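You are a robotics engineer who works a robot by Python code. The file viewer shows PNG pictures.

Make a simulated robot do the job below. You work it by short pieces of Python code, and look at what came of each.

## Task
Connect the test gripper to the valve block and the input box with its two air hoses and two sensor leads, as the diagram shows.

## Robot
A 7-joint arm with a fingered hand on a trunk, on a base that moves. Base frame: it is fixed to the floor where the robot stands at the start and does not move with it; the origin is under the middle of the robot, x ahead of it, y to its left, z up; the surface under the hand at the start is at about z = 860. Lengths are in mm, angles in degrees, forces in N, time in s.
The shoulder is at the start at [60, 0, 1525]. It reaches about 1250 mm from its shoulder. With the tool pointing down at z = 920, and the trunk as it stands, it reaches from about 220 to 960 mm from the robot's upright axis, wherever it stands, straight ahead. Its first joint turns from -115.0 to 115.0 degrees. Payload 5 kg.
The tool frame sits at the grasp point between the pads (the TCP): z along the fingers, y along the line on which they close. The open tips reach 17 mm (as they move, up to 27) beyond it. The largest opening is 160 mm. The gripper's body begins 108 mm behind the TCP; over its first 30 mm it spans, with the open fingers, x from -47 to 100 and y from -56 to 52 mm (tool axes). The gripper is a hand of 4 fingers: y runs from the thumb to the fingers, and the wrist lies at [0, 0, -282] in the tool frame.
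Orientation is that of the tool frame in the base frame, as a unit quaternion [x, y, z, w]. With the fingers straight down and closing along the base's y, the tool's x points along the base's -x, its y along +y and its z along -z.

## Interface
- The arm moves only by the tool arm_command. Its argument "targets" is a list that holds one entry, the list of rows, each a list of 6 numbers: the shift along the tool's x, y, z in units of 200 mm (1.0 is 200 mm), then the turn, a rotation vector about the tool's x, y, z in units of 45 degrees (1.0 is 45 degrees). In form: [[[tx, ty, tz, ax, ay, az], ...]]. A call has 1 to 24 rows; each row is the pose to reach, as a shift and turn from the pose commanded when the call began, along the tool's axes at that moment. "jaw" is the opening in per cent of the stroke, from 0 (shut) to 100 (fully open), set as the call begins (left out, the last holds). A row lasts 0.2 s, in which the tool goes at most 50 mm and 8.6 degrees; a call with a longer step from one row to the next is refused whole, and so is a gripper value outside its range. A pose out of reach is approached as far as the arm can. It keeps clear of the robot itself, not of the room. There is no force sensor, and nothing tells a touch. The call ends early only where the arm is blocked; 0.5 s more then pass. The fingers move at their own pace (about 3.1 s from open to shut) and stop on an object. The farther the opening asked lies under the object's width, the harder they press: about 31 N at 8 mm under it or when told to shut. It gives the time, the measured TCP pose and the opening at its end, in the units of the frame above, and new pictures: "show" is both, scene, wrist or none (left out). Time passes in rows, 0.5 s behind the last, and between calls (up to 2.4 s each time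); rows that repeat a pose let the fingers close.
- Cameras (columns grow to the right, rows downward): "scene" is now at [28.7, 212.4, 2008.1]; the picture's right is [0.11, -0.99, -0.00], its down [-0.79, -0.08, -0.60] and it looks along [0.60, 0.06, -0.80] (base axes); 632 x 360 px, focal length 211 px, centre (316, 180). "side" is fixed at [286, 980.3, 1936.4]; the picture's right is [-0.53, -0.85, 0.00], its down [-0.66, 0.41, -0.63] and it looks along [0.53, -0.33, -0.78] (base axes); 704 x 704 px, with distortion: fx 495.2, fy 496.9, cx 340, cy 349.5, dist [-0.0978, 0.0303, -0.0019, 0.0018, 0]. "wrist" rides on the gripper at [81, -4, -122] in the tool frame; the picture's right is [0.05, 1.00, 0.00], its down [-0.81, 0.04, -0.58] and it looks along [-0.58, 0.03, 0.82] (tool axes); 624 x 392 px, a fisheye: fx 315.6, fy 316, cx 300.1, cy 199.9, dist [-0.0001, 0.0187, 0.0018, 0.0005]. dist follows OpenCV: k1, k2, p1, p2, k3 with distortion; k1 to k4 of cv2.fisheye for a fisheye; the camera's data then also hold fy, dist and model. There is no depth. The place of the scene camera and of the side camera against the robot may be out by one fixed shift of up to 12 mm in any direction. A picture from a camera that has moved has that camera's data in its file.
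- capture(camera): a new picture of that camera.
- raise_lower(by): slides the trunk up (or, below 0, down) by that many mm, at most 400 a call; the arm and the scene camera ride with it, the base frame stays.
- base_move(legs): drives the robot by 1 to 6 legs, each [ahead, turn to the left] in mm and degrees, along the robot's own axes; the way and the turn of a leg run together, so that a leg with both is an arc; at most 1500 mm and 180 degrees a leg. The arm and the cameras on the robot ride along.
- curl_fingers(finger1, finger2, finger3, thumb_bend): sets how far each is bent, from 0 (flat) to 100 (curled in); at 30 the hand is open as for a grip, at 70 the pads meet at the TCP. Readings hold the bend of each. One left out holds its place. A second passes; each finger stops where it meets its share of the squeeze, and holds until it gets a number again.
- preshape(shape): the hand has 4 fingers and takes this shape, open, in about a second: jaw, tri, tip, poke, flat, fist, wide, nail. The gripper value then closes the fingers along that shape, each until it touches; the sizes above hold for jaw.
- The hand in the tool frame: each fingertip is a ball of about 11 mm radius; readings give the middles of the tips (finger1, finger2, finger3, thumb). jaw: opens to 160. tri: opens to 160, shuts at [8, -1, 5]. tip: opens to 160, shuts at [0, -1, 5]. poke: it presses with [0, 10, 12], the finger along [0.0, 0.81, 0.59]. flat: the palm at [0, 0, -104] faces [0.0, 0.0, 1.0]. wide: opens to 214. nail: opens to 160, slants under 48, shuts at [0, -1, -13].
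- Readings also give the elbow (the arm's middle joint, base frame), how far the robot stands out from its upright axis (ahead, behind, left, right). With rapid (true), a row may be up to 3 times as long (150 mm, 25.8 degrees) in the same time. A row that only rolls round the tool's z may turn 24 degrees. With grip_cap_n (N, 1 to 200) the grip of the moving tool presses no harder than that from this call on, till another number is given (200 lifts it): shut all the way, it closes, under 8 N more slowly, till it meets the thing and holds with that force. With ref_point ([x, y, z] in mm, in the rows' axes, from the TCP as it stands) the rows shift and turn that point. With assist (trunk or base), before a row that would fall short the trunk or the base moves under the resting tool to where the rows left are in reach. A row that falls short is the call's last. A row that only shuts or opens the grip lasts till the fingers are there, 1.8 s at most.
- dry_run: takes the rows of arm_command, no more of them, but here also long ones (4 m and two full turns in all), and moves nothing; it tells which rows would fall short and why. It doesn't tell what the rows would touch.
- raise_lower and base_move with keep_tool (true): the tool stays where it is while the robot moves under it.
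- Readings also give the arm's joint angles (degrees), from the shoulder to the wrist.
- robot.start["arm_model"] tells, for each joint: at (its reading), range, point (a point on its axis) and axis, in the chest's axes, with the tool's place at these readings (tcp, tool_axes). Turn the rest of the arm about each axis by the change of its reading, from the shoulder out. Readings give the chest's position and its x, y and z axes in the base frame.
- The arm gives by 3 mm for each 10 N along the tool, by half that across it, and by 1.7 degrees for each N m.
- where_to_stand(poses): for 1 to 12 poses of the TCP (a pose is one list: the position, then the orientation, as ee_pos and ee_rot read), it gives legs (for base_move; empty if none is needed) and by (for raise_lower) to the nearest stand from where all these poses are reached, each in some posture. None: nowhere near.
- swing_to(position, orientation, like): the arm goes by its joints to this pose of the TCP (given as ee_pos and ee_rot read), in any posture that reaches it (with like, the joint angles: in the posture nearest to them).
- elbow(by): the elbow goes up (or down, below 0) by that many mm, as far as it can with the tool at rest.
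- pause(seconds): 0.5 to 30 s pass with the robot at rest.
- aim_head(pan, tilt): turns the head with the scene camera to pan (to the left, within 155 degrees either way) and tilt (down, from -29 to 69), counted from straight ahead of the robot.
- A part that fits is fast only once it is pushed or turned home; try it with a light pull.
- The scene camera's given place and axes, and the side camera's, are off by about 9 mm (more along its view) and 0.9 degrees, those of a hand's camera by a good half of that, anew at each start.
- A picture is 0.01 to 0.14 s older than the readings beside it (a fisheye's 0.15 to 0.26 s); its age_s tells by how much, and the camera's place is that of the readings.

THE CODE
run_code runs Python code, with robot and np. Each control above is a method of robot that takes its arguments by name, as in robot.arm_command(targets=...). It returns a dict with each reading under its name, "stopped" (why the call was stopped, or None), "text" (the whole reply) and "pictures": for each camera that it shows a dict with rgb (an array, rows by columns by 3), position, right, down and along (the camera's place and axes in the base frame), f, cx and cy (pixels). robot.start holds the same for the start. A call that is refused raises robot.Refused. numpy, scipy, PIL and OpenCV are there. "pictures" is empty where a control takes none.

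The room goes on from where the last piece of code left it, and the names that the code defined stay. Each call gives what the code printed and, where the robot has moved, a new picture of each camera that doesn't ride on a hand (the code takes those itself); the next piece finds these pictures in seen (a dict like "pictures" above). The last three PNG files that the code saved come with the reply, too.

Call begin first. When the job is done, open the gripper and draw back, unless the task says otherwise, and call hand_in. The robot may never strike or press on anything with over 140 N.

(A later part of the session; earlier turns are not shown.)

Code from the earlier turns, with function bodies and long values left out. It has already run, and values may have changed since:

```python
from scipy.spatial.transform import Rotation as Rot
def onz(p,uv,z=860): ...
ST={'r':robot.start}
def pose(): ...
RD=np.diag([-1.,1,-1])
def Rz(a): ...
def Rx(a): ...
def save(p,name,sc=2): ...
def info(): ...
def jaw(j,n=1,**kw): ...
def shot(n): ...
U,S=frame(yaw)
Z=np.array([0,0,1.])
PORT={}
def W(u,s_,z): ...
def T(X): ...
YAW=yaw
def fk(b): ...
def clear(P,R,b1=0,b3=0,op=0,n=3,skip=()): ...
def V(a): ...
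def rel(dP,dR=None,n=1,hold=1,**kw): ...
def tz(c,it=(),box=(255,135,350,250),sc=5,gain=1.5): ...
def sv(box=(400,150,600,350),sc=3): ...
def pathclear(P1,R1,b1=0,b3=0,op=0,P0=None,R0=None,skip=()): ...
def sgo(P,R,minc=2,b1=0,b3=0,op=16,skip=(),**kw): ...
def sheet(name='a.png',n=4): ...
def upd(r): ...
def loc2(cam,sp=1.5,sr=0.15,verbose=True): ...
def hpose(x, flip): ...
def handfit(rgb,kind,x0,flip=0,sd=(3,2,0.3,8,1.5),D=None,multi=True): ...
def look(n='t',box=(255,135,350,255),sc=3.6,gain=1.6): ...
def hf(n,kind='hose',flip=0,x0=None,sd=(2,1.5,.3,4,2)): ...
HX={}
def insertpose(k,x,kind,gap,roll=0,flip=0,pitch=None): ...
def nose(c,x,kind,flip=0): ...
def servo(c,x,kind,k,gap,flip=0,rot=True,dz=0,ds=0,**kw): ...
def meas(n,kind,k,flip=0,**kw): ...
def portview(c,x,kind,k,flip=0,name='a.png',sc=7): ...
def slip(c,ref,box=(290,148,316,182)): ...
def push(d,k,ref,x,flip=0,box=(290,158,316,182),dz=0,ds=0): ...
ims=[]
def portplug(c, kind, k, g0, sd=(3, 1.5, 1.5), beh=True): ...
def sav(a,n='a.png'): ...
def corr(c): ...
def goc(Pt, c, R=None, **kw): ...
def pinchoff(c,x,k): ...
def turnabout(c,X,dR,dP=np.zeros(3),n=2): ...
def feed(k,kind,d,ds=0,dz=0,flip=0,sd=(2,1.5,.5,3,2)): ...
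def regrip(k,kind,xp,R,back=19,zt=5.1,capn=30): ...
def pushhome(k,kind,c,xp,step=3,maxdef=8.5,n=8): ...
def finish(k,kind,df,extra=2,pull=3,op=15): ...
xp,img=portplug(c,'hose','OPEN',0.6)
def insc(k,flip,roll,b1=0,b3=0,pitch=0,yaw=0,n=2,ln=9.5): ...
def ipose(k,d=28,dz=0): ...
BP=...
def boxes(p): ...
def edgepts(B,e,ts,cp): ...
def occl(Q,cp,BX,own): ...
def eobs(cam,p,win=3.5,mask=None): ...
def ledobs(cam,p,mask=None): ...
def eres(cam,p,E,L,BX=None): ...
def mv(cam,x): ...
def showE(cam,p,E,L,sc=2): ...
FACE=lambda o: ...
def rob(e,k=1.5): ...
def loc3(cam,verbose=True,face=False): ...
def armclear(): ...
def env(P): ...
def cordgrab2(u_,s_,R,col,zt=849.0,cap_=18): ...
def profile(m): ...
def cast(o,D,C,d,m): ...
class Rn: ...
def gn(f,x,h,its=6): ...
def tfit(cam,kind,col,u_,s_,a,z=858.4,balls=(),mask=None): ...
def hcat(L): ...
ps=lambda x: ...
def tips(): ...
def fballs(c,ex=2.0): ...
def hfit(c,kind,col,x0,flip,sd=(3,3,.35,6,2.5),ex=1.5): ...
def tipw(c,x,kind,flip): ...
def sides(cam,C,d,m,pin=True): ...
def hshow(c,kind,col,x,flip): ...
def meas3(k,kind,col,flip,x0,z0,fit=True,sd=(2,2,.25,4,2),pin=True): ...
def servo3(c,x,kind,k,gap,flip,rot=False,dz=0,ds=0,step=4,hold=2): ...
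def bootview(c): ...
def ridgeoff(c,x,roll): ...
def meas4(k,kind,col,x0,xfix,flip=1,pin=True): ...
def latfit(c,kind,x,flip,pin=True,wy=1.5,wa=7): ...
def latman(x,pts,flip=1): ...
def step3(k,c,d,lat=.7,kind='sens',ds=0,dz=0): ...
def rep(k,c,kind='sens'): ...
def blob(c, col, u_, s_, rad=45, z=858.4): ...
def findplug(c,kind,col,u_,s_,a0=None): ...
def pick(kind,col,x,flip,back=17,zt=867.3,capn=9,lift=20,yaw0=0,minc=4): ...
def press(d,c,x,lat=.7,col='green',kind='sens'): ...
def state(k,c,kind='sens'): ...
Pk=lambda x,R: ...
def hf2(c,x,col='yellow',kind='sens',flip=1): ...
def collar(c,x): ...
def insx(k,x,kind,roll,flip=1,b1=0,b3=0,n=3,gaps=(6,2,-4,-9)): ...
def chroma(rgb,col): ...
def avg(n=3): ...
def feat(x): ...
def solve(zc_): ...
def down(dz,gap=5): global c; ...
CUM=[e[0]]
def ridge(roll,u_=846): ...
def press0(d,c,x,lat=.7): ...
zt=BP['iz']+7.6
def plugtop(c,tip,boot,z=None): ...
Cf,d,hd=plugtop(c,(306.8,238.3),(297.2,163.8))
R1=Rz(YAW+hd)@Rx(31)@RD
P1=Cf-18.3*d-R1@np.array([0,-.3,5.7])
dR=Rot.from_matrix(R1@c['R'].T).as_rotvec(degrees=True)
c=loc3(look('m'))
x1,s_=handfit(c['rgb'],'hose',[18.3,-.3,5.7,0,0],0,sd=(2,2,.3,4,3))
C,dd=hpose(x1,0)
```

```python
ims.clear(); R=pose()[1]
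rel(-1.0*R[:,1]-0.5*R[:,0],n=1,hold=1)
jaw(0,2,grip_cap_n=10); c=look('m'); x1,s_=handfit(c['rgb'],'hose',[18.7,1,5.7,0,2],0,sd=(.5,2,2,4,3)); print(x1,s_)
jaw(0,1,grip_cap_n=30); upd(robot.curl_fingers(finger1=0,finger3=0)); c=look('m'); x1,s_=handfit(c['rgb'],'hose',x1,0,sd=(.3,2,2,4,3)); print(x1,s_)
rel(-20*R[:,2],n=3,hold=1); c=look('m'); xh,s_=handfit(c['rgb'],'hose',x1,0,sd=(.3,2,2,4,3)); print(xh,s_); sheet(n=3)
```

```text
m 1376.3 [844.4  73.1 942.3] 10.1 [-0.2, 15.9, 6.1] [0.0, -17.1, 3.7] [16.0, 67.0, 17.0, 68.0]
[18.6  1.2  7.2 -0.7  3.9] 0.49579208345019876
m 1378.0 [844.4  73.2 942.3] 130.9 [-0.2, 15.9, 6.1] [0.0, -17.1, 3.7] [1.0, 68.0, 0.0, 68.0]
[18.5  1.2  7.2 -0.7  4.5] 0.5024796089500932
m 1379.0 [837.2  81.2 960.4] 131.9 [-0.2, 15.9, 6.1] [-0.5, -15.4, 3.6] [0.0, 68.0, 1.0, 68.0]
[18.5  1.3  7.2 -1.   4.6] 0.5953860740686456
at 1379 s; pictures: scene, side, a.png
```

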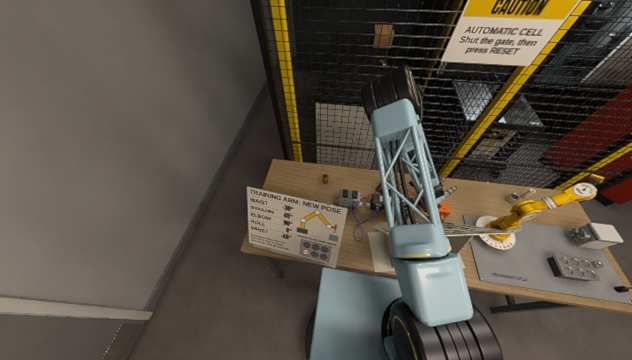

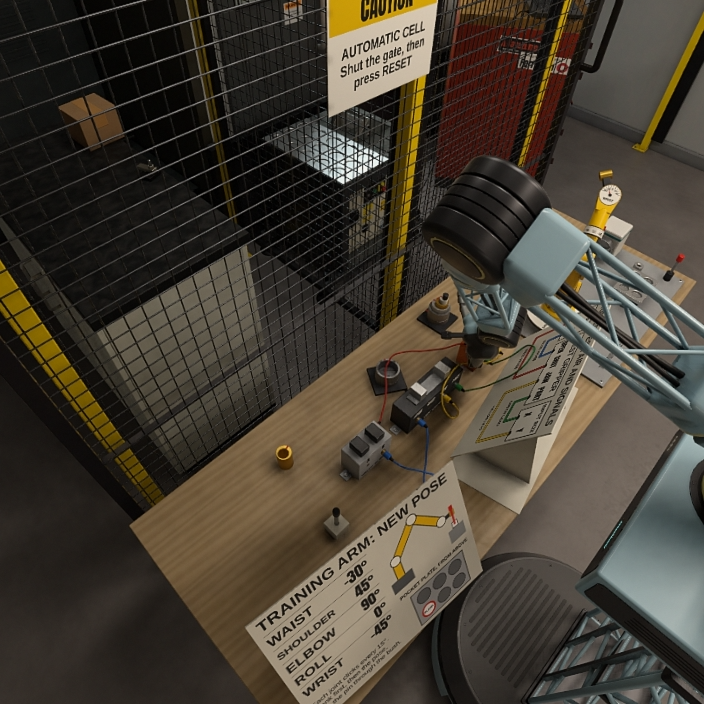

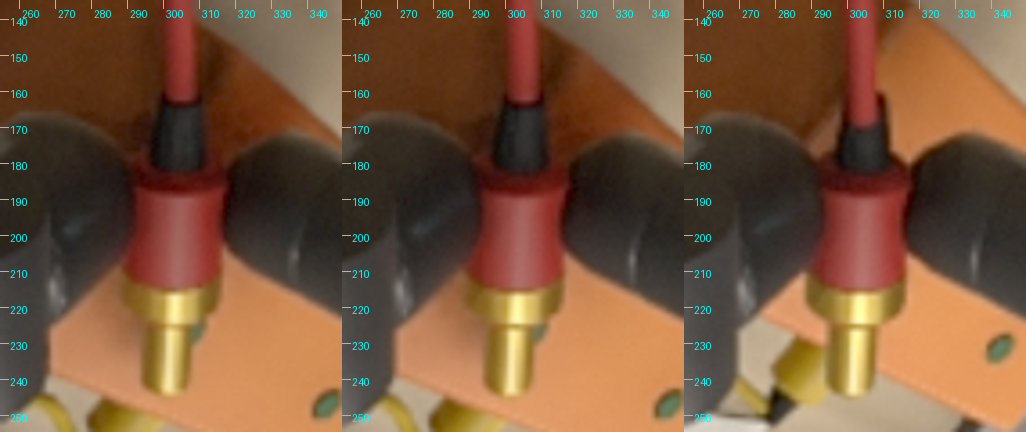

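```python
ims.clear(); L=[]; REF=c; box=(260,300,480,500)
sgo(W(870,130,1050),V(-125),op=0,step=15)
sgo(W(915,270,1200),V(-100),op=0,step=15); L.append(sv(box,2))
sgo(W(925,310,1290),V(-90),op=0,step=6,hold=3); L.append(sv(box,2))
sgo(W(1015,360,1290),V(-90),op=0,step=5,hold=3); upd(robot.pause(seconds=2)); L.append(sv(box,2)); c=look(); print(slip(c,REF,box=(288,200,314,243)))
sav(hcat(L)); save(c,'b.png'); info()
```

```text
t 1397.7 [1013.3  360.9 1291.5] 131.7 [-0.7, 14.8, 6.1] [-0.5, -15.4, 3.6] [0.0, 68.0, 1.0, 68.0]
(np.float64(-1.75), np.float64(-0.75), 0.71)
pos [910.5, 572.8, 1290.9] rot [0.624, 0.781, 0.002, 0.0] w 131.7 J [20.9, 42.7, 38.3, 84.6, -28.2, 62.3, 22.6] elbow [549.9, 339.6, 1751.7] base [130.1, 354.5, 12.2] chest [129.1, 355.7, 1407.1]
at 1399 s; pictures: scene, side, a.png, b.png
```

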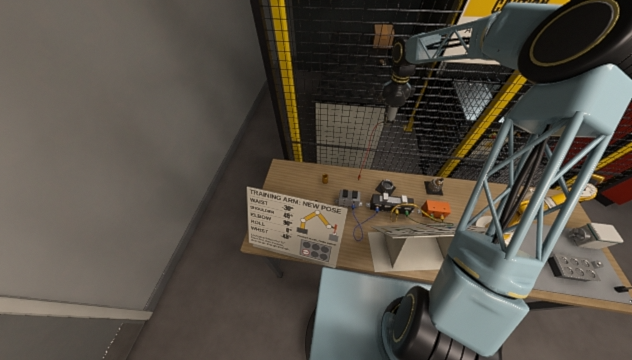

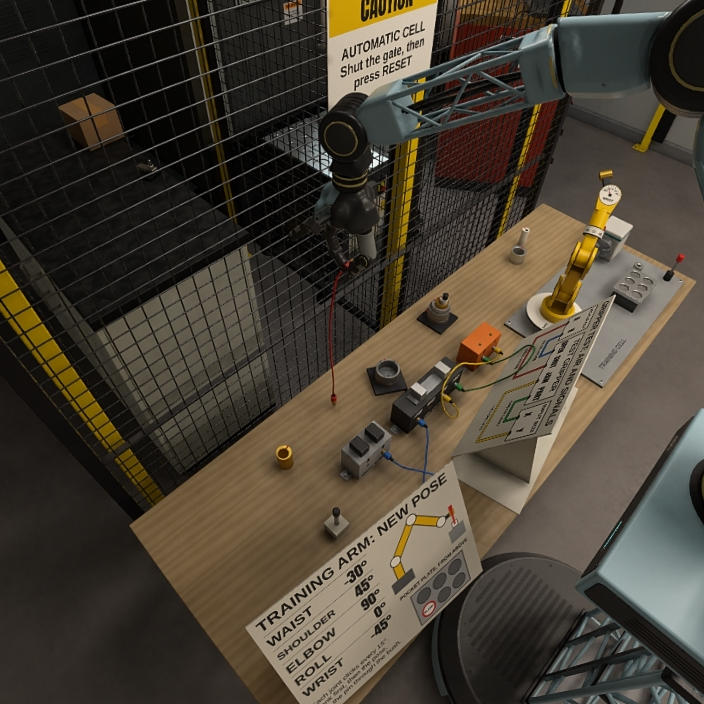

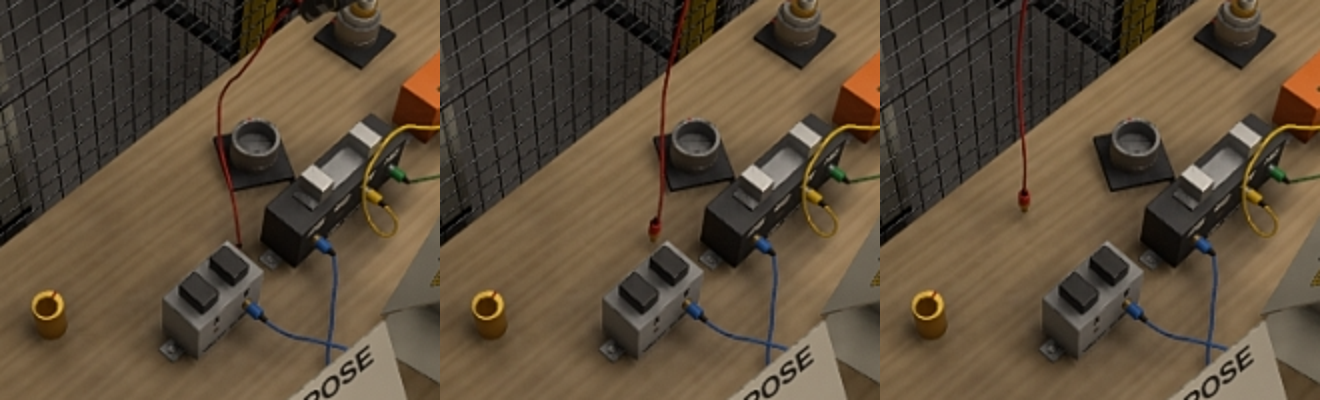

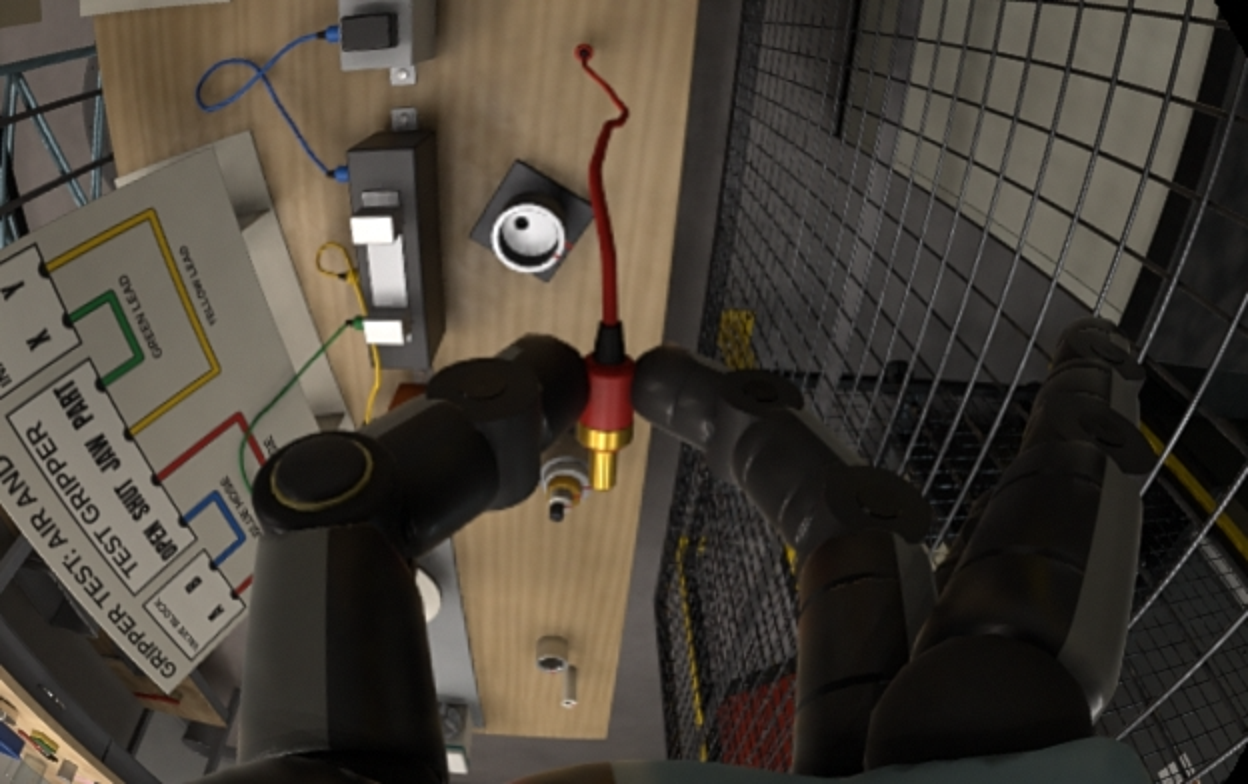

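```python
L=[]; K='SHUT'
sgo(W(1015,365,1258),V(-90),op=0,step=4,hold=2)
sgo(W(975,345,1215),V(-80),op=0,step=6); L.append(sv(box,2))
sgo(W(890,310,1140),V(-45),op=0,step=10); L.append(sv(box,2))
sgo(W(790,280,1040),V(0),op=0,step=10,hold=2); L.append(sv(box,2)); c=shot('v')
sav(hcat(L)); save(c,'b.png'); info(); print(armclear())
for p in (4.6,2.5):
    for r in (0,2,4,6): print(p,r,insx(K,[18.5,1.3,7.2,-1,p],'hose',r,0,n=4,gaps=(4,-4,-10,-16.4)))
```

```text
pos [708.2, 445.7, 1039.3] rot [-0.109, 0.994, -0.001, -0.003] w 131.7 J [38.2, 50.9, 40.9, 123.0, -67.1, 33.5, -36.4] elbow [567.0, 215.3, 1695.8] base [130.1, 354.5, 12.2] chest [128.8, 355.5, 1408.1]
[(202.0, 'sign'), (230.0, 'sign2')]
4.6 0 [(0.5, 'plugOPEN', 'f2'), (3.8, 'plugJAW', 'th'), (7.6, 'valve', 'f3'), (11.1, 'jaws', 'th')]
4.6 2 [(1.7, 'plugOPEN', 'f2'), (3.0, 'plugJAW', 'th'), (8.4, 'valve', 'f3'), (10.6, 'jaws', 'th')]
4.6 4 [(2.2, 'plugJAW', 'th'), (2.8, 'plugOPEN', 'f2'), (9.3, 'valve', 'f3'), (9.9, 'jaws', 'th')]
4.6 6 [(1.2, 'plugJAW', 'th'), (4.0, 'plugOPEN', 'f2'), (9.6, 'jaws', 'th'), (10.5, 'valve', 'f3')]
2.5 0 [(0.5, 'plugOPEN', 'f2'), (3.8, 'plugJAW', 'th'), (7.6, 'valve', 'f3'), (13.7, 'jaws', 'th')]
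2.5 2 [(1.7, 'plugOPEN', 'f2'), (3.0, 'plugJAW', 'th'), (8.4, 'valve', 'f3'), (13.4, 'jaws', 'th')]
2.5 4 [(2.2, 'plugJAW', 'th'), (2.8, 'plugOPEN', 'f2'), (9.4, 'valve', 'f3'), (12.9, 'jaws', 'th')]
2.5 6 [(1.2, 'plugJAW', 'th'), (4.0, 'plugOPEN', 'f2'), (10.6, 'valve', 'f3'), (12.7, 'jaws', 'th')]
at 1413 s; pictures: scene, side, a.png, b.png
```

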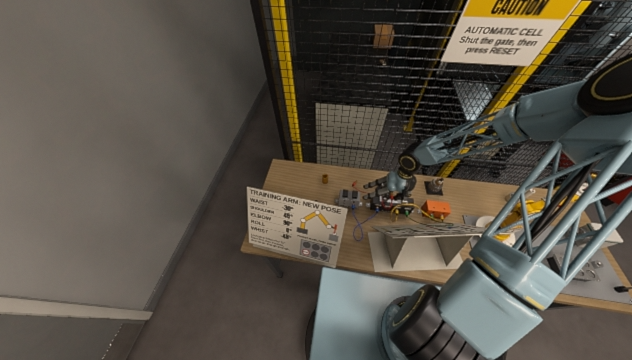

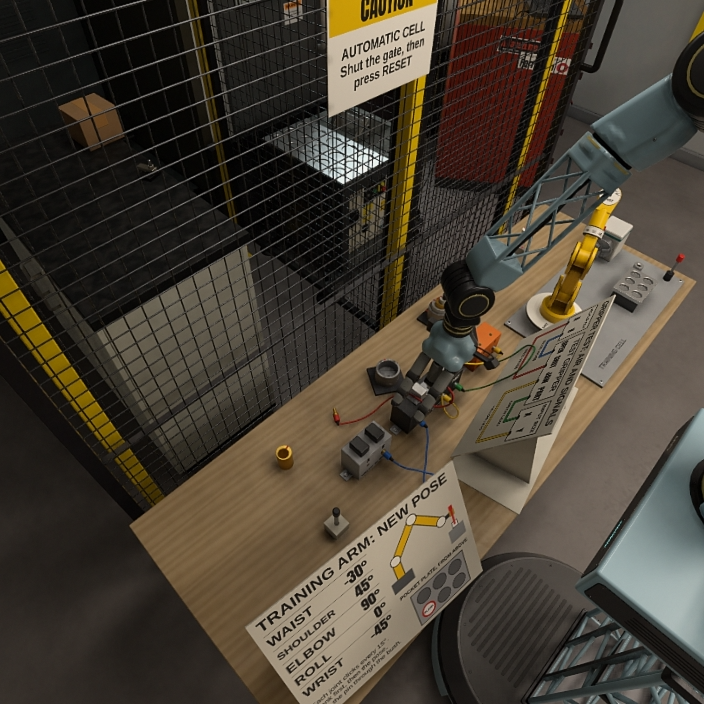

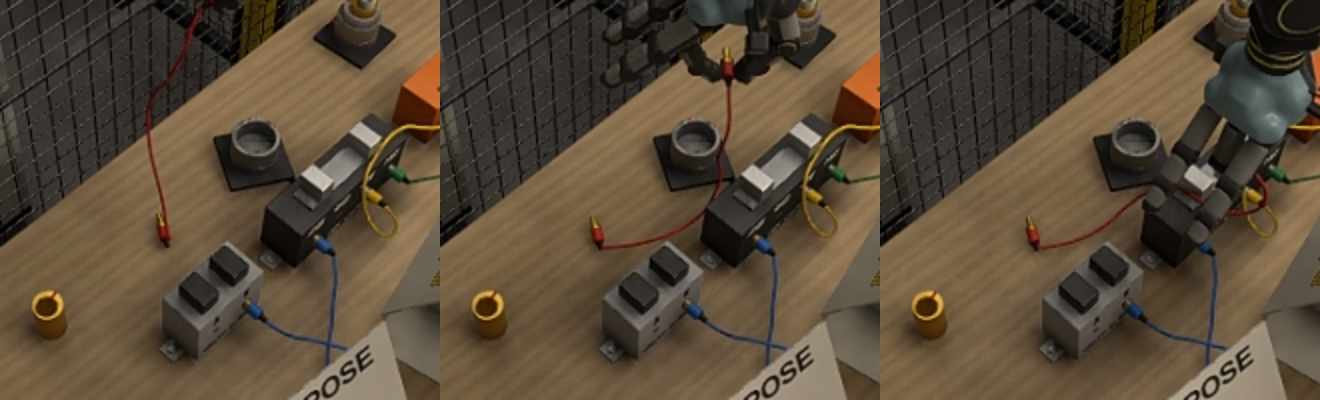

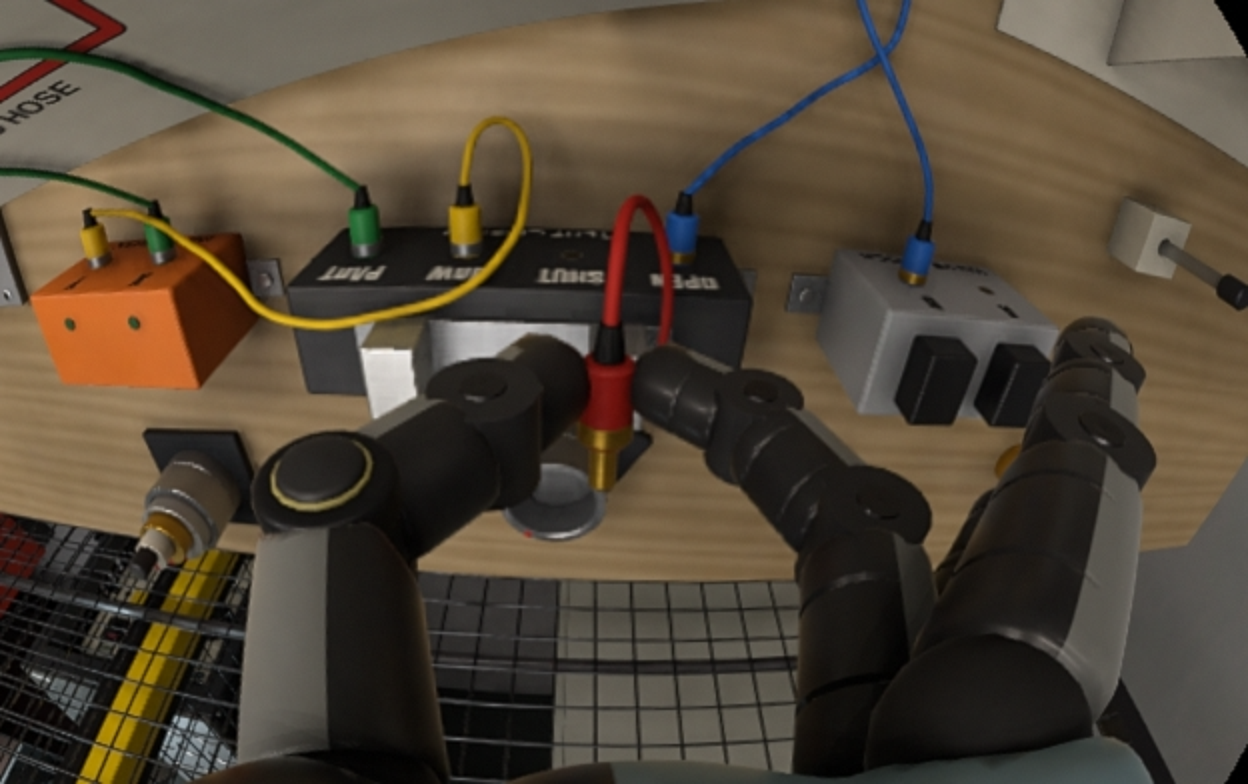

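```python
L=[]; box=(300,310,500,490)
sgo(W(790,430,1040),V(0),op=0,step=12); L.append(sv(box,3))
sgo(W(768,405,960),V(0),op=0,step=10); L.append(sv(box,3)); c=shot('v'); save(c,'c.png')
sgo(W(765,310,945),V(0),op=0,step=8,hold=2); L.append(sv(box,3)); c=shot('v')
sav(hcat(L)); save(c,'b.png'); info(); print(armclear())
```

```text
pos [679.1, 471.2, 944.8] rot [-0.112, 0.994, 0.004, 0.0] w 131.6 J [26.9, 57.7, 29.2, 123.0, -83.2, 24.1, -18.2] elbow [618.9, 276.7, 1643.7] base [130.1, 354.5, 12.2] chest [129.7, 356.3, 1408.5]
[(137.0, 'sign'), (156.0, 'sign2')]
at 1422 s; pictures: scene, side, c.png, a.png, b.png
```

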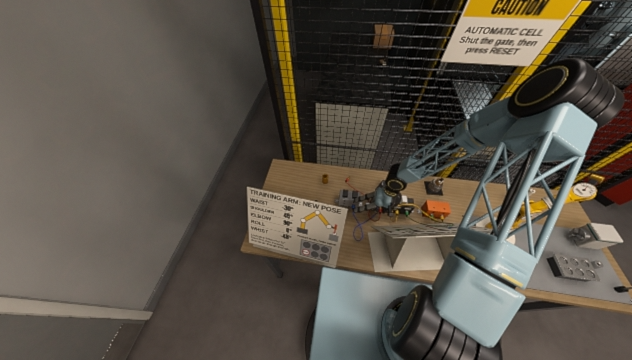

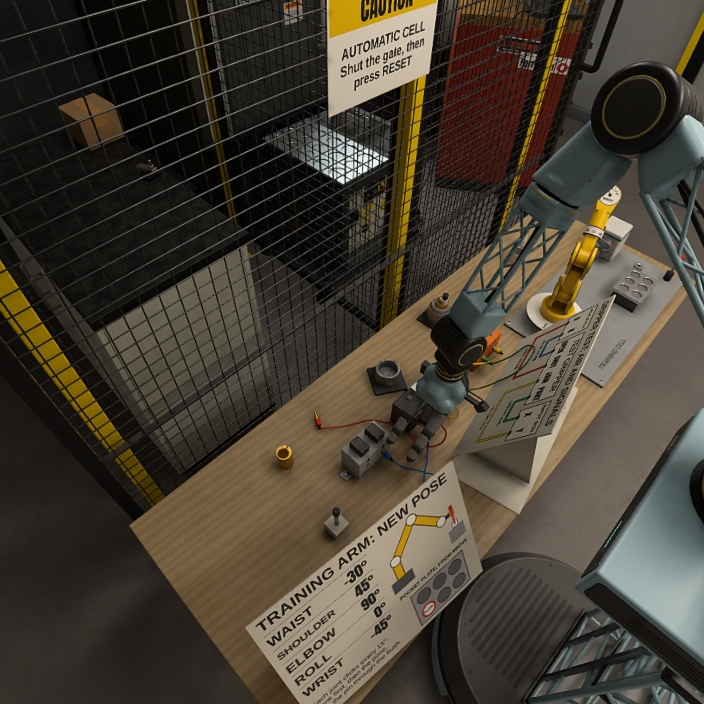

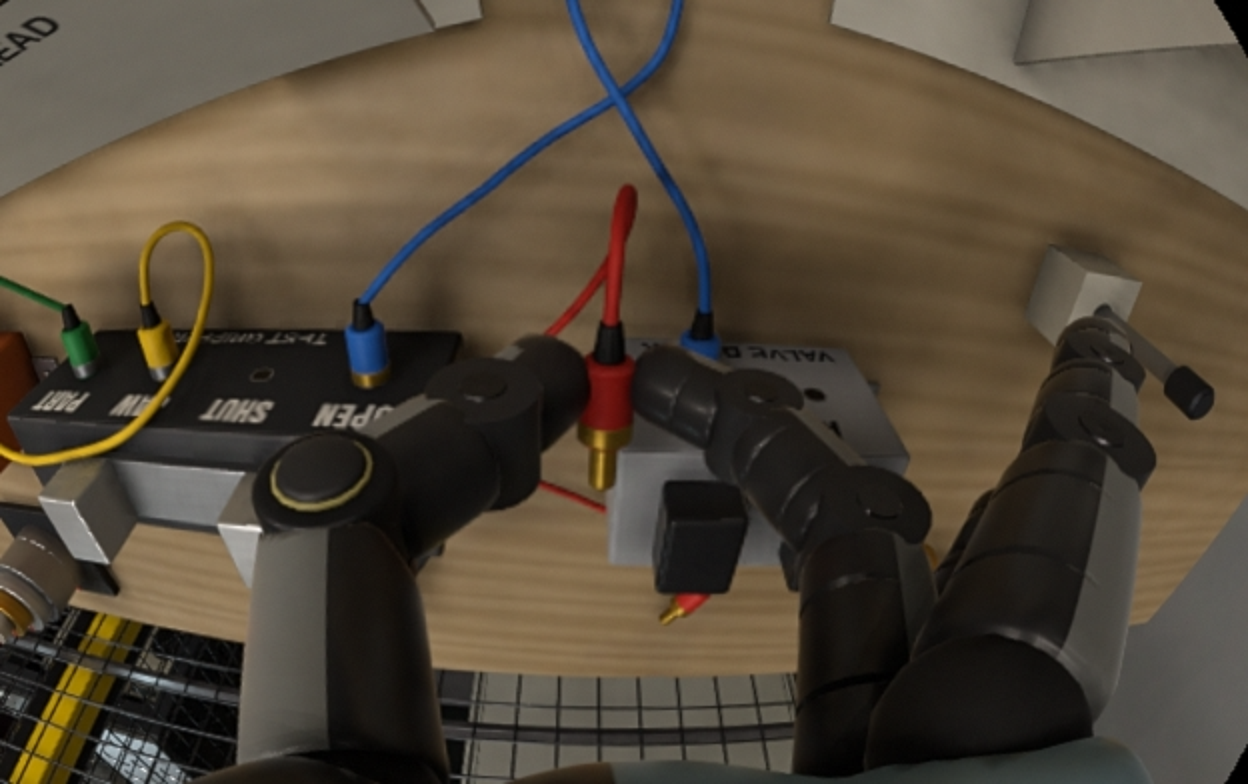

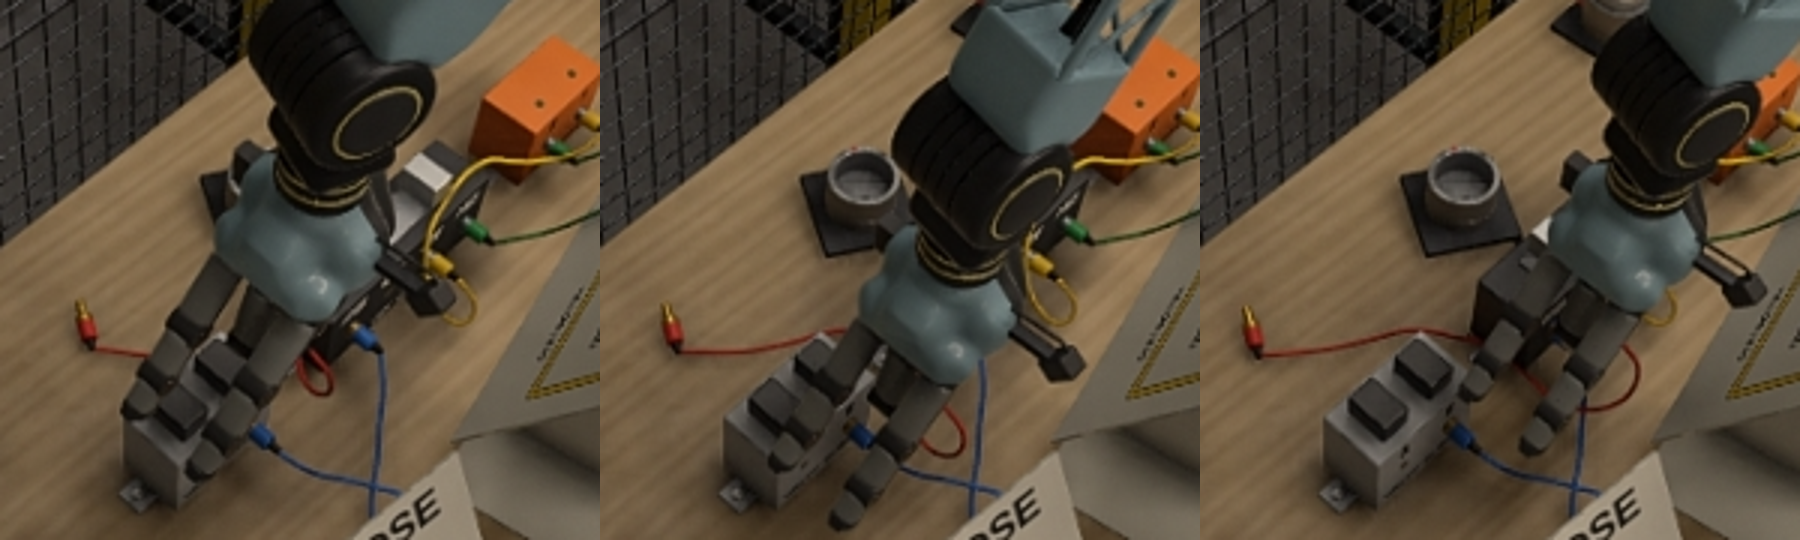

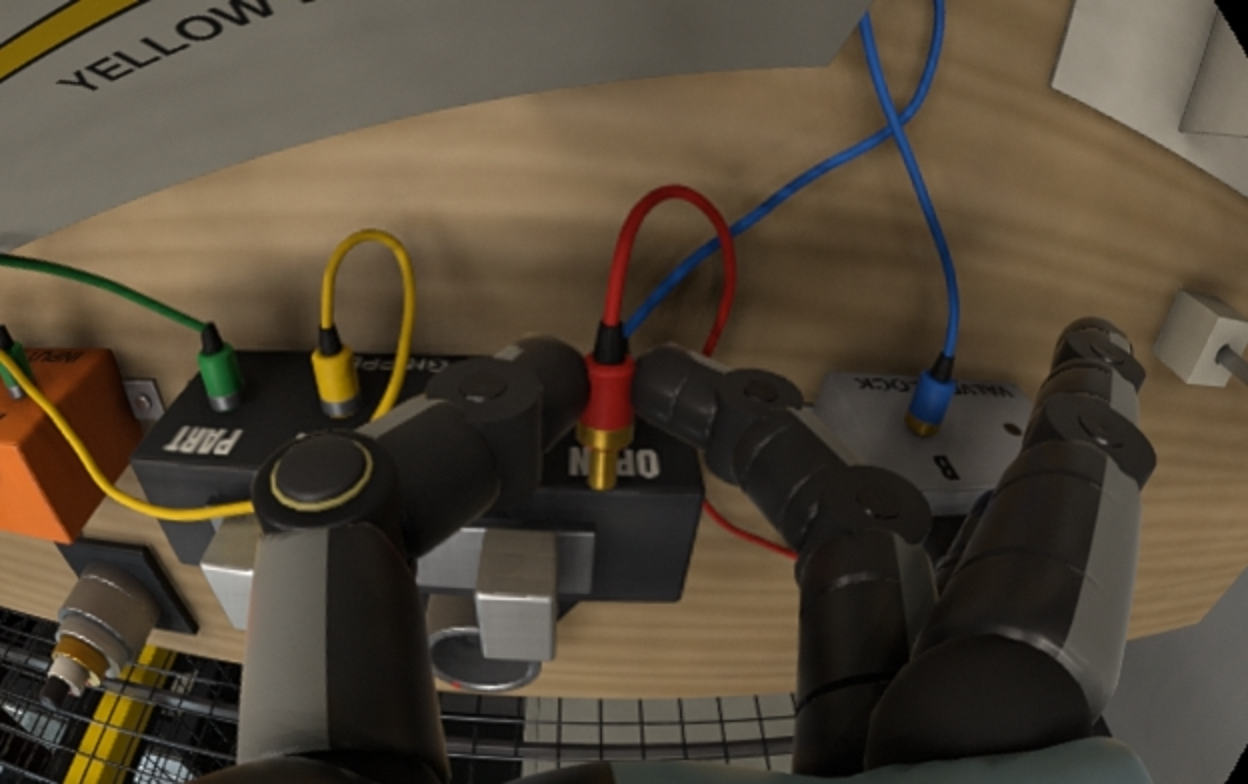

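```python
ims.clear(); c=avg(); HX['x'],s_=handfit(c['rgb'],'hose',xh,0,sd=(.3,1.5,2,3,2)); xh=HX['x']; print(xh,s_); REF=c
xi=xh.copy(); xi[4]-=1.0
P,R=insertpose(K,xi,'hose',4,3.5,0); print(T(P),clear(P+6*S,R))
sgo(P+8*S+28*Z,R,op=0,step=8,hold=2); c,xh=meas('m','hose',K,sd=(.3,1,1,2,1.5)); dP=c['P']-pose()[0]
sgo(P+5*S+8*Z-dP,R,op=0,step=5,hold=2); c,xh=meas('m','hose',K,sd=(.3,1,1,2,1.5)); save(c,'b.png'); info(); print(armclear())
```

```text
[18.5  1.4  7.2  0.5  6.2] 0.5913348922072783
[771.8 265.6 899.8] [(7.5, 'valve', 'f3'), (9.0, 'plugOPEN', 'f2'), (13.7, 'plugJAW', 'th')]
m 1423.9 [771.7 271.9 928.1] 131.6 [-0.7, 14.8, 6.1] [-0.5, -15.4, 3.6] [0.0, 68.0, 1.0, 68.0]
   hand [18.47, 1.41, 7.1, -0.22, 6.63] 0.61
loc2 dP [-0.  -0.5 -0.9] sd [0.5, 0.27, 0.65] dR [0.04, 0.01, -0.01] SHUT_lab:0.0 t4:0.1
   tip-port [-4.15, 5.26, 28.33] dir [-0.9  1.3]
m 1425.2 [771.8 271.2 907.7] 131.6 [-0.7, 14.8, 6.1] [-0.5, -15.4, 3.6] [0.0, 68.0, 1.0, 68.0]
   hand [18.46, 1.39, 7.11, -0.12, 6.3] 0.61
loc2 dP [ 0.1 -0.3 -0.4] sd [0.22, 0.2, 0.27] dR [-0.01, 0.02, -0.03] A_lab:1.1 SHUT_lab:0.0 t4:0.0 sol2:0.2
   tip-port [-3.9, 4.84, 8.23] dir [-0.9  1. ]
pos [693.8, 432.9, 907.2] rot [-0.105, 0.993, 0.024, -0.049] w 131.6 J [35.0, 64.6, 32.7, 116.3, -71.7, 29.3, -36.9] elbow [627.4, 207.9, 1586.6] base [130.1, 354.5, 12.2] chest [128.5, 356.6, 1407.2]
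[(135.0, 'sign'), (147.0, 'jaws')]
at 1425 s; pictures: scene, side, b.png
```

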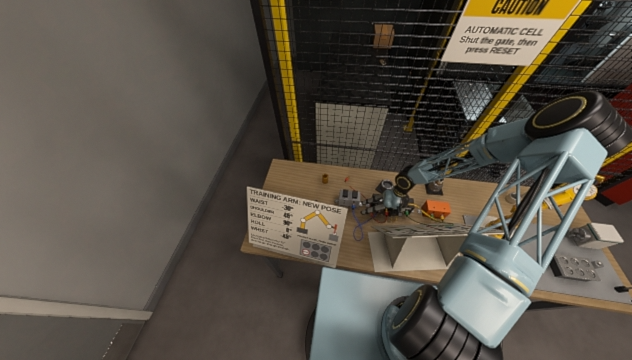

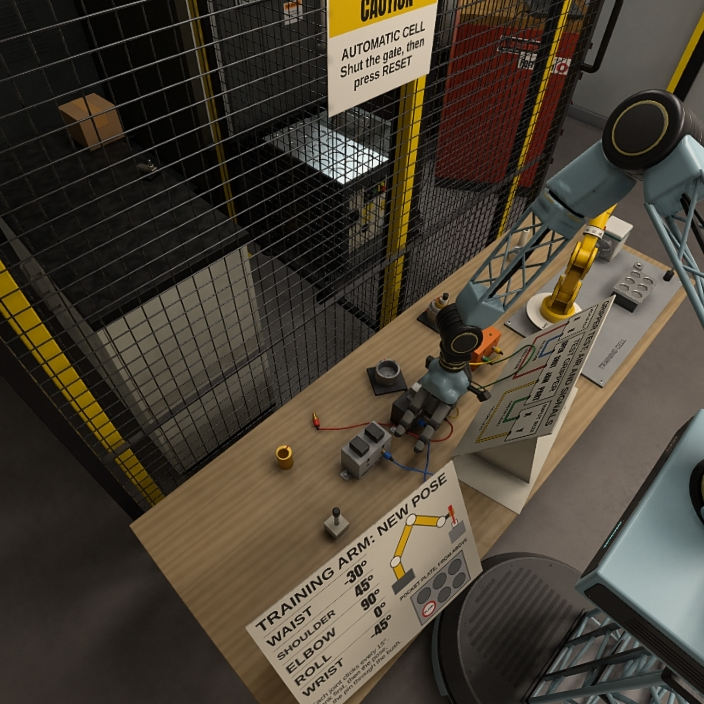

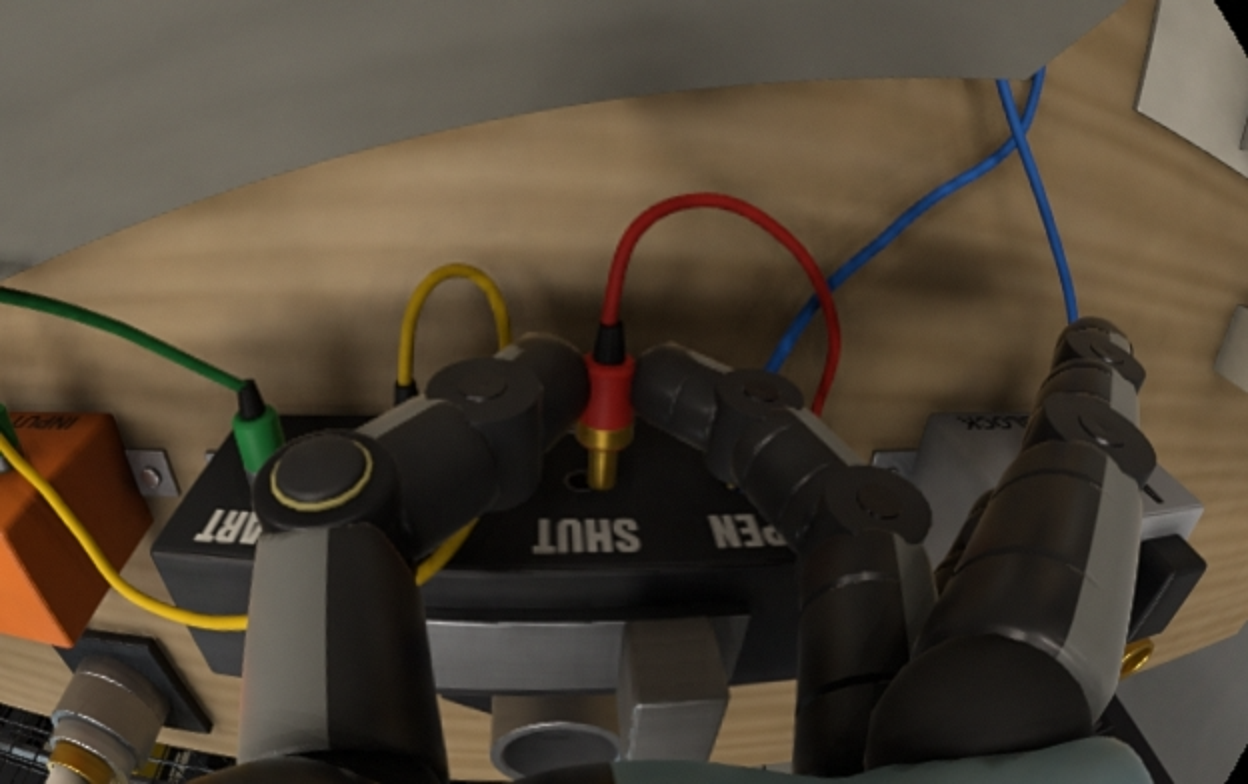

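```python
ims.clear()
servo(c,xh,'hose',K,4,rot=False,ds=4); c,xh=meas('m','hose',K,sd=(.3,1,1,2,1.5))
servo(c,xh,'hose',K,3,rot=False); c,xh=meas('m','hose',K,sd=(.3,1,1,2,1.5)); portview(c,xh,'hose',K); save(c,'b.png')
c3=loc3(shot('m'),face=True); tp,dw=nose(c3,xh,'hose',0); print(T(tp-PORT[K]))
```

```text
m 1426.2 [772.1 270.5 900.7] 131.6 [-0.7, 14.8, 6.1] [-0.5, -15.4, 3.6] [0.0, 68.0, 1.0, 68.0]
   hand [18.46, 1.42, 7.1, -0.12, 6.47] 0.57
loc2 dP [ 0.2 -1.  -0.3] sd [0.19, 0.16, 0.22] dR [0.03, 0.04, 0.05] A_lab:0.4 SHUT_lab:0.1 PART_lab:0.2 t4:0.3 sol2:0.2
   tip-port [-3.54, 3.42, 1.41] dir [-0.8  1.1]
m 1426.8 [772.5 267.  899.3] 131.6 [-0.7, 14.8, 6.1] [-0.5, -15.4, 3.6] [0.0, 68.0, 1.0, 68.0]
   hand [18.43, 1.39, 7.07, -0.08, 6.34] 0.56
loc2 dP [-0.1  0.5 -1.1] sd [0.23, 0.17, 0.24] dR [-0.05, 0.07, 0.11] A_lab:0.2 SHUT_lab:0.1 PART_lab:0.7 t4:0.4
   tip-port [-3.44, 1.47, -0.8] dir [-0.8  0.9]
loc3 dP [-0.6  0.5 -0.4] sd [0.13, 0.11, 0.17] dR [-0.13, -0.07, -0.07] n 45 chi 0.49
[-3.9  1.3 -0. ]
at 1427 s; pictures: scene, side, a.png, b.png
```

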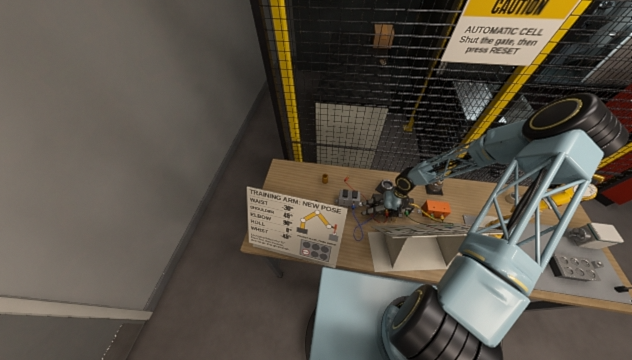

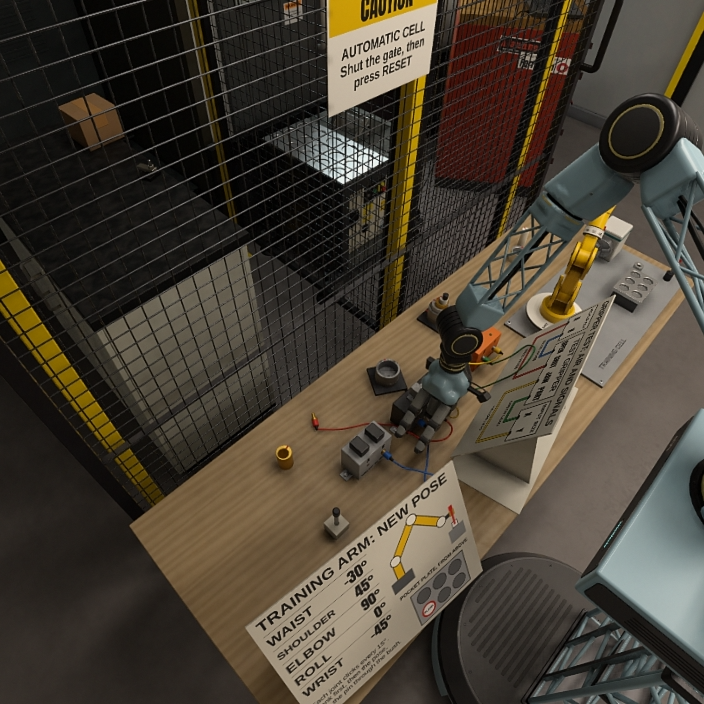

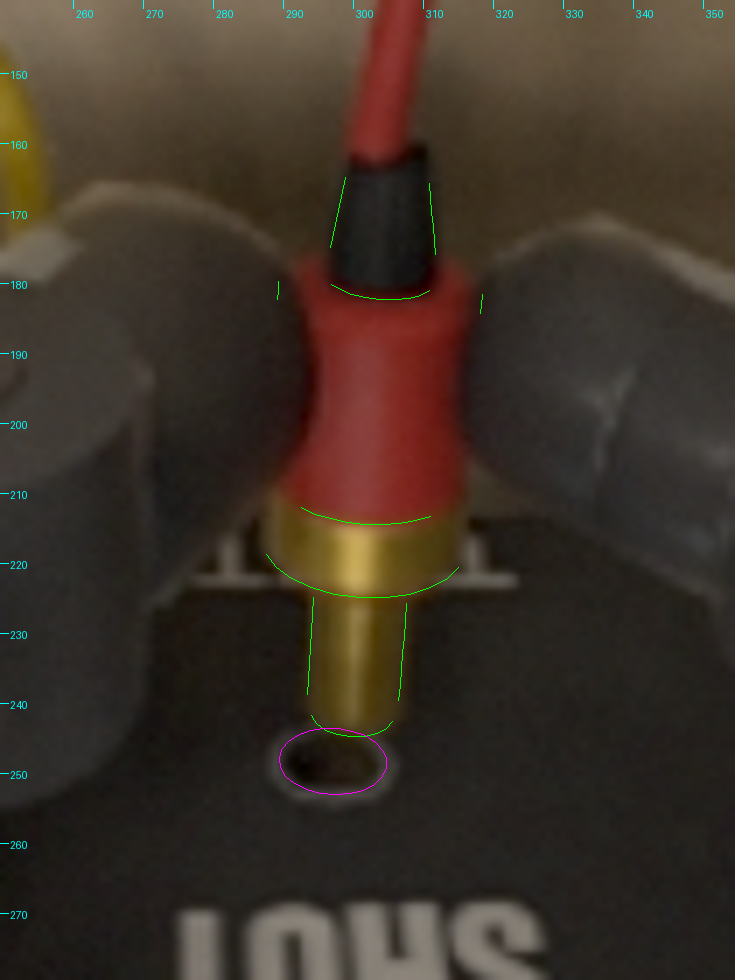

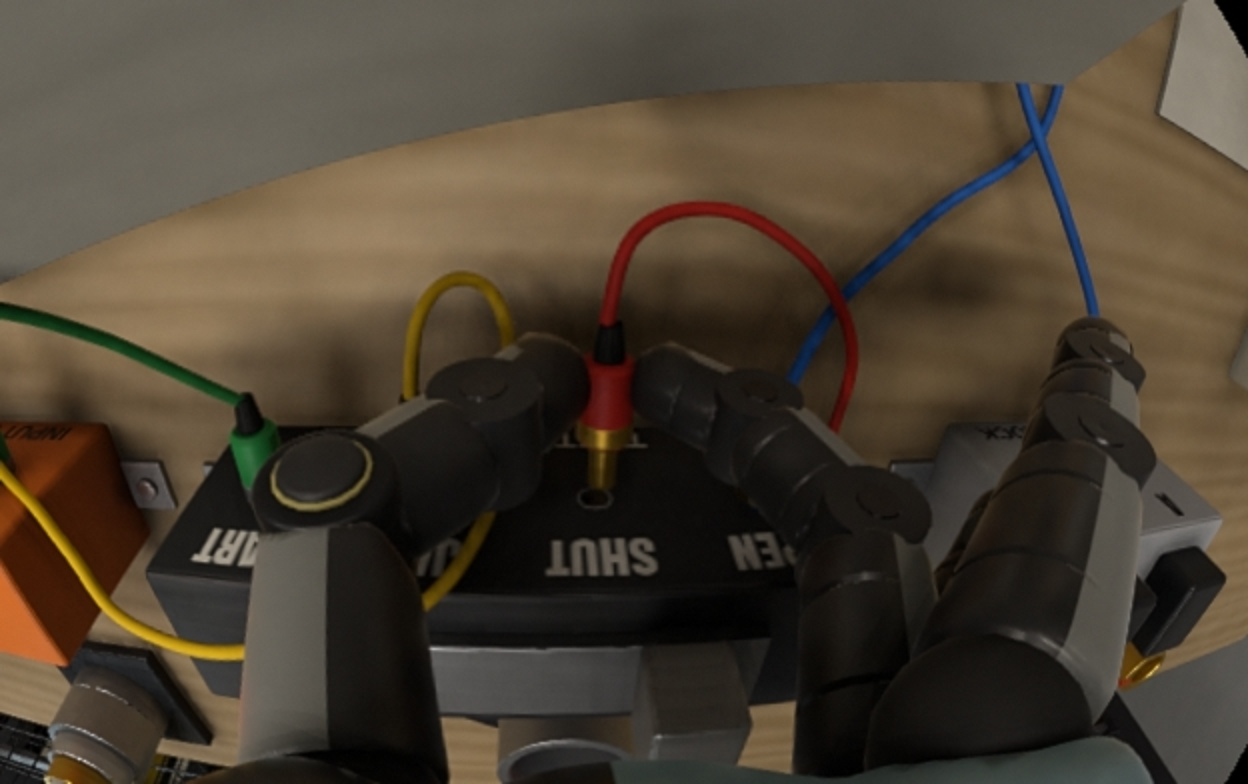

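```python
ims.clear()
def st0(d,lat=.6,k=None,dz=0):
    global c,xh
    k=k or K; tp,dw=nose(c,xh,'hose',0); e=T(tp-PORT[k]); rel(d*U-lat*(e[1]*S+(e[2]-dz)*Z),n=2,hold=1); CUM[0]+=d
    c=shot('m'); xh,s_=handfit(c['rgb'],'hose',xh,0,sd=(.6,1,.5,2,1.5),multi=False); c=loc2(c,verbose=False); tp,dw=nose(c,xh,'hose',0); e=T(tp-PORT[k])
    print('  cmd',round(CUM[0],1),'tip-port',e.round(2).tolist(),'dir',np.degrees(T(dw)[1:]).round(1),'hand',xh.round(1).tolist(),round(s_,2)); ims.append(tz(c,box=(270,170,335,270),sc=4.4,gain=2.2)); return e
e=T(nose(c,xh,'hose',0)[0]-PORT[K]); CUM=[e[0]]
e=st0(1.2,.8,dz=-.2)
if abs(e[1])>.5 or abs(e[2]+.2)>.6: e=st0(.3,.6,dz=-.2)
for d,l in ((1.5,.5),(1.5,.4),(2,.2)): e=st0(d,l,dz=-.2)
sheet(n=5)
```

```text
cmd -2.2 tip-port [-2.75, -0.42, -1.29] dir [-0.7  0.6] hand [18.5, 1.4, 7.1, -0.0, 6.0] 0.55
  cmd -1.9 tip-port [-1.55, -0.23, -0.28] dir [-0.8  0.9] hand [18.5, 1.4, 7.1, -0.1, 6.3] 0.57
  cmd -0.4 tip-port [-1.39, -0.1, -0.15] dir [-0.8  1. ] hand [18.6, 1.4, 7.2, -0.1, 6.4] 0.57
  cmd 1.1 tip-port [0.41, 0.03, -0.15] dir [-0.7  0.3] hand [18.6, 1.4, 7.3, 0.0, 5.6] 0.57
  cmd 3.1 tip-port [1.87, 0.13, -0.03] dir [-0.9  0.6] hand [18.6, 1.4, 7.2, -0.2, 6.0] 0.56
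at 1430 s; pictures: scene, side, a.png
```

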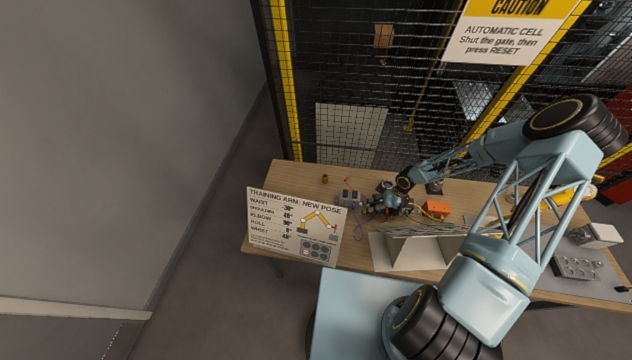

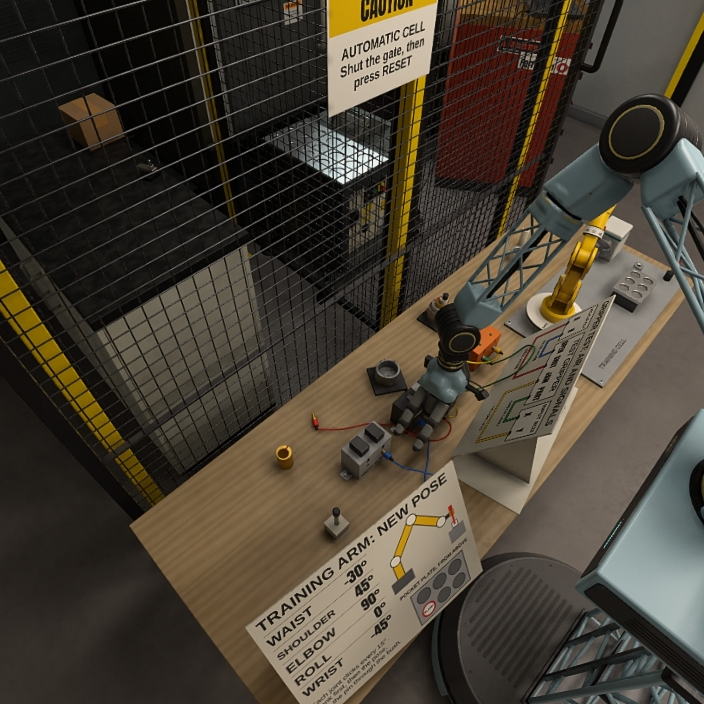

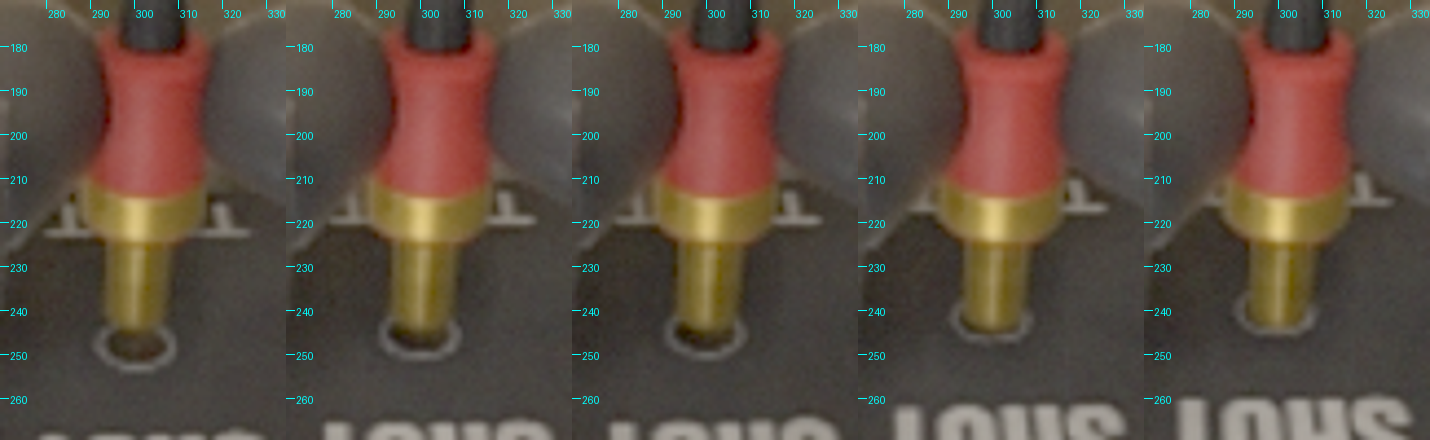

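```python
ims.clear(); xh=np.array([18.5,1.4,7.15,-.1,6.1]); REF=c
def st1(d,lat=0,k=None):
    global c,xp
    k=k or K; tp,dw=nose(c,xh,'hose',0); e=T(tp-PORT[k]); rel(d*U-lat*(e[1]*S+e[2]*Z),n=2,hold=1); CUM[0]+=d
    c=loc2(shot('m'),verbose=False); tp,dw=nose(c,xh,'hose',0); e=T(tp-PORT[k])
    print('  cmd',round(CUM[0],1),'tip-port',e.round(2).tolist(),'lag',round(CUM[0]-e[0],1),'slip',np.array(slip(c,REF,box=(290,170,316,218))).tolist(),ST['r']['fingertips'][1],ST['r']['fingertips'][3],end=''); xp,img=portplug(c,'hose',k,max(17-e[0],.6)); ims.append(tz(c,box=(260,165,345,265),sc=4,gain=2.2)); return e
for i in range(4):
    e=st1(2.5)
    if CUM[0]-e[0]>7: break
sheet(n=4)
```

```text
cmd 5.6 tip-port [4.52, -0.4, -0.3] lag 1.0 slip [0.0, 0.0, 0.99] [-0.7, 14.8, 6.1] [-0.5, -15.4, 3.6]   in port: gap,yaw,pitch [12.98, -0.09, -0.12] 0.58
  cmd 8.1 tip-port [6.58, -0.11, 0.13] lag 1.5 slip [0.0, -0.25, 0.99] [-0.7, 14.8, 6.1] [-0.5, -15.4, 3.6]   in port: gap,yaw,pitch [10.91, -0.68, -0.34] 0.57
  cmd 10.6 tip-port [7.97, -0.07, -0.51] lag 2.6 slip [0.0, -0.25, 0.98] [-0.7, 14.8, 6.1] [-0.5, -15.4, 3.6]   in port: gap,yaw,pitch [9.74, -0.7, -0.11] 0.56
  cmd 13.1 tip-port [11.13, -0.37, -0.06] lag 1.9 slip [0.0, -0.5, 0.95] [-0.7, 14.8, 6.1] [-0.5, -15.4, 3.6]   in port: gap,yaw,pitch [6.43, -0.21, -0.23] 0.54
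at 1433 s; pictures: scene, side, a.png
```

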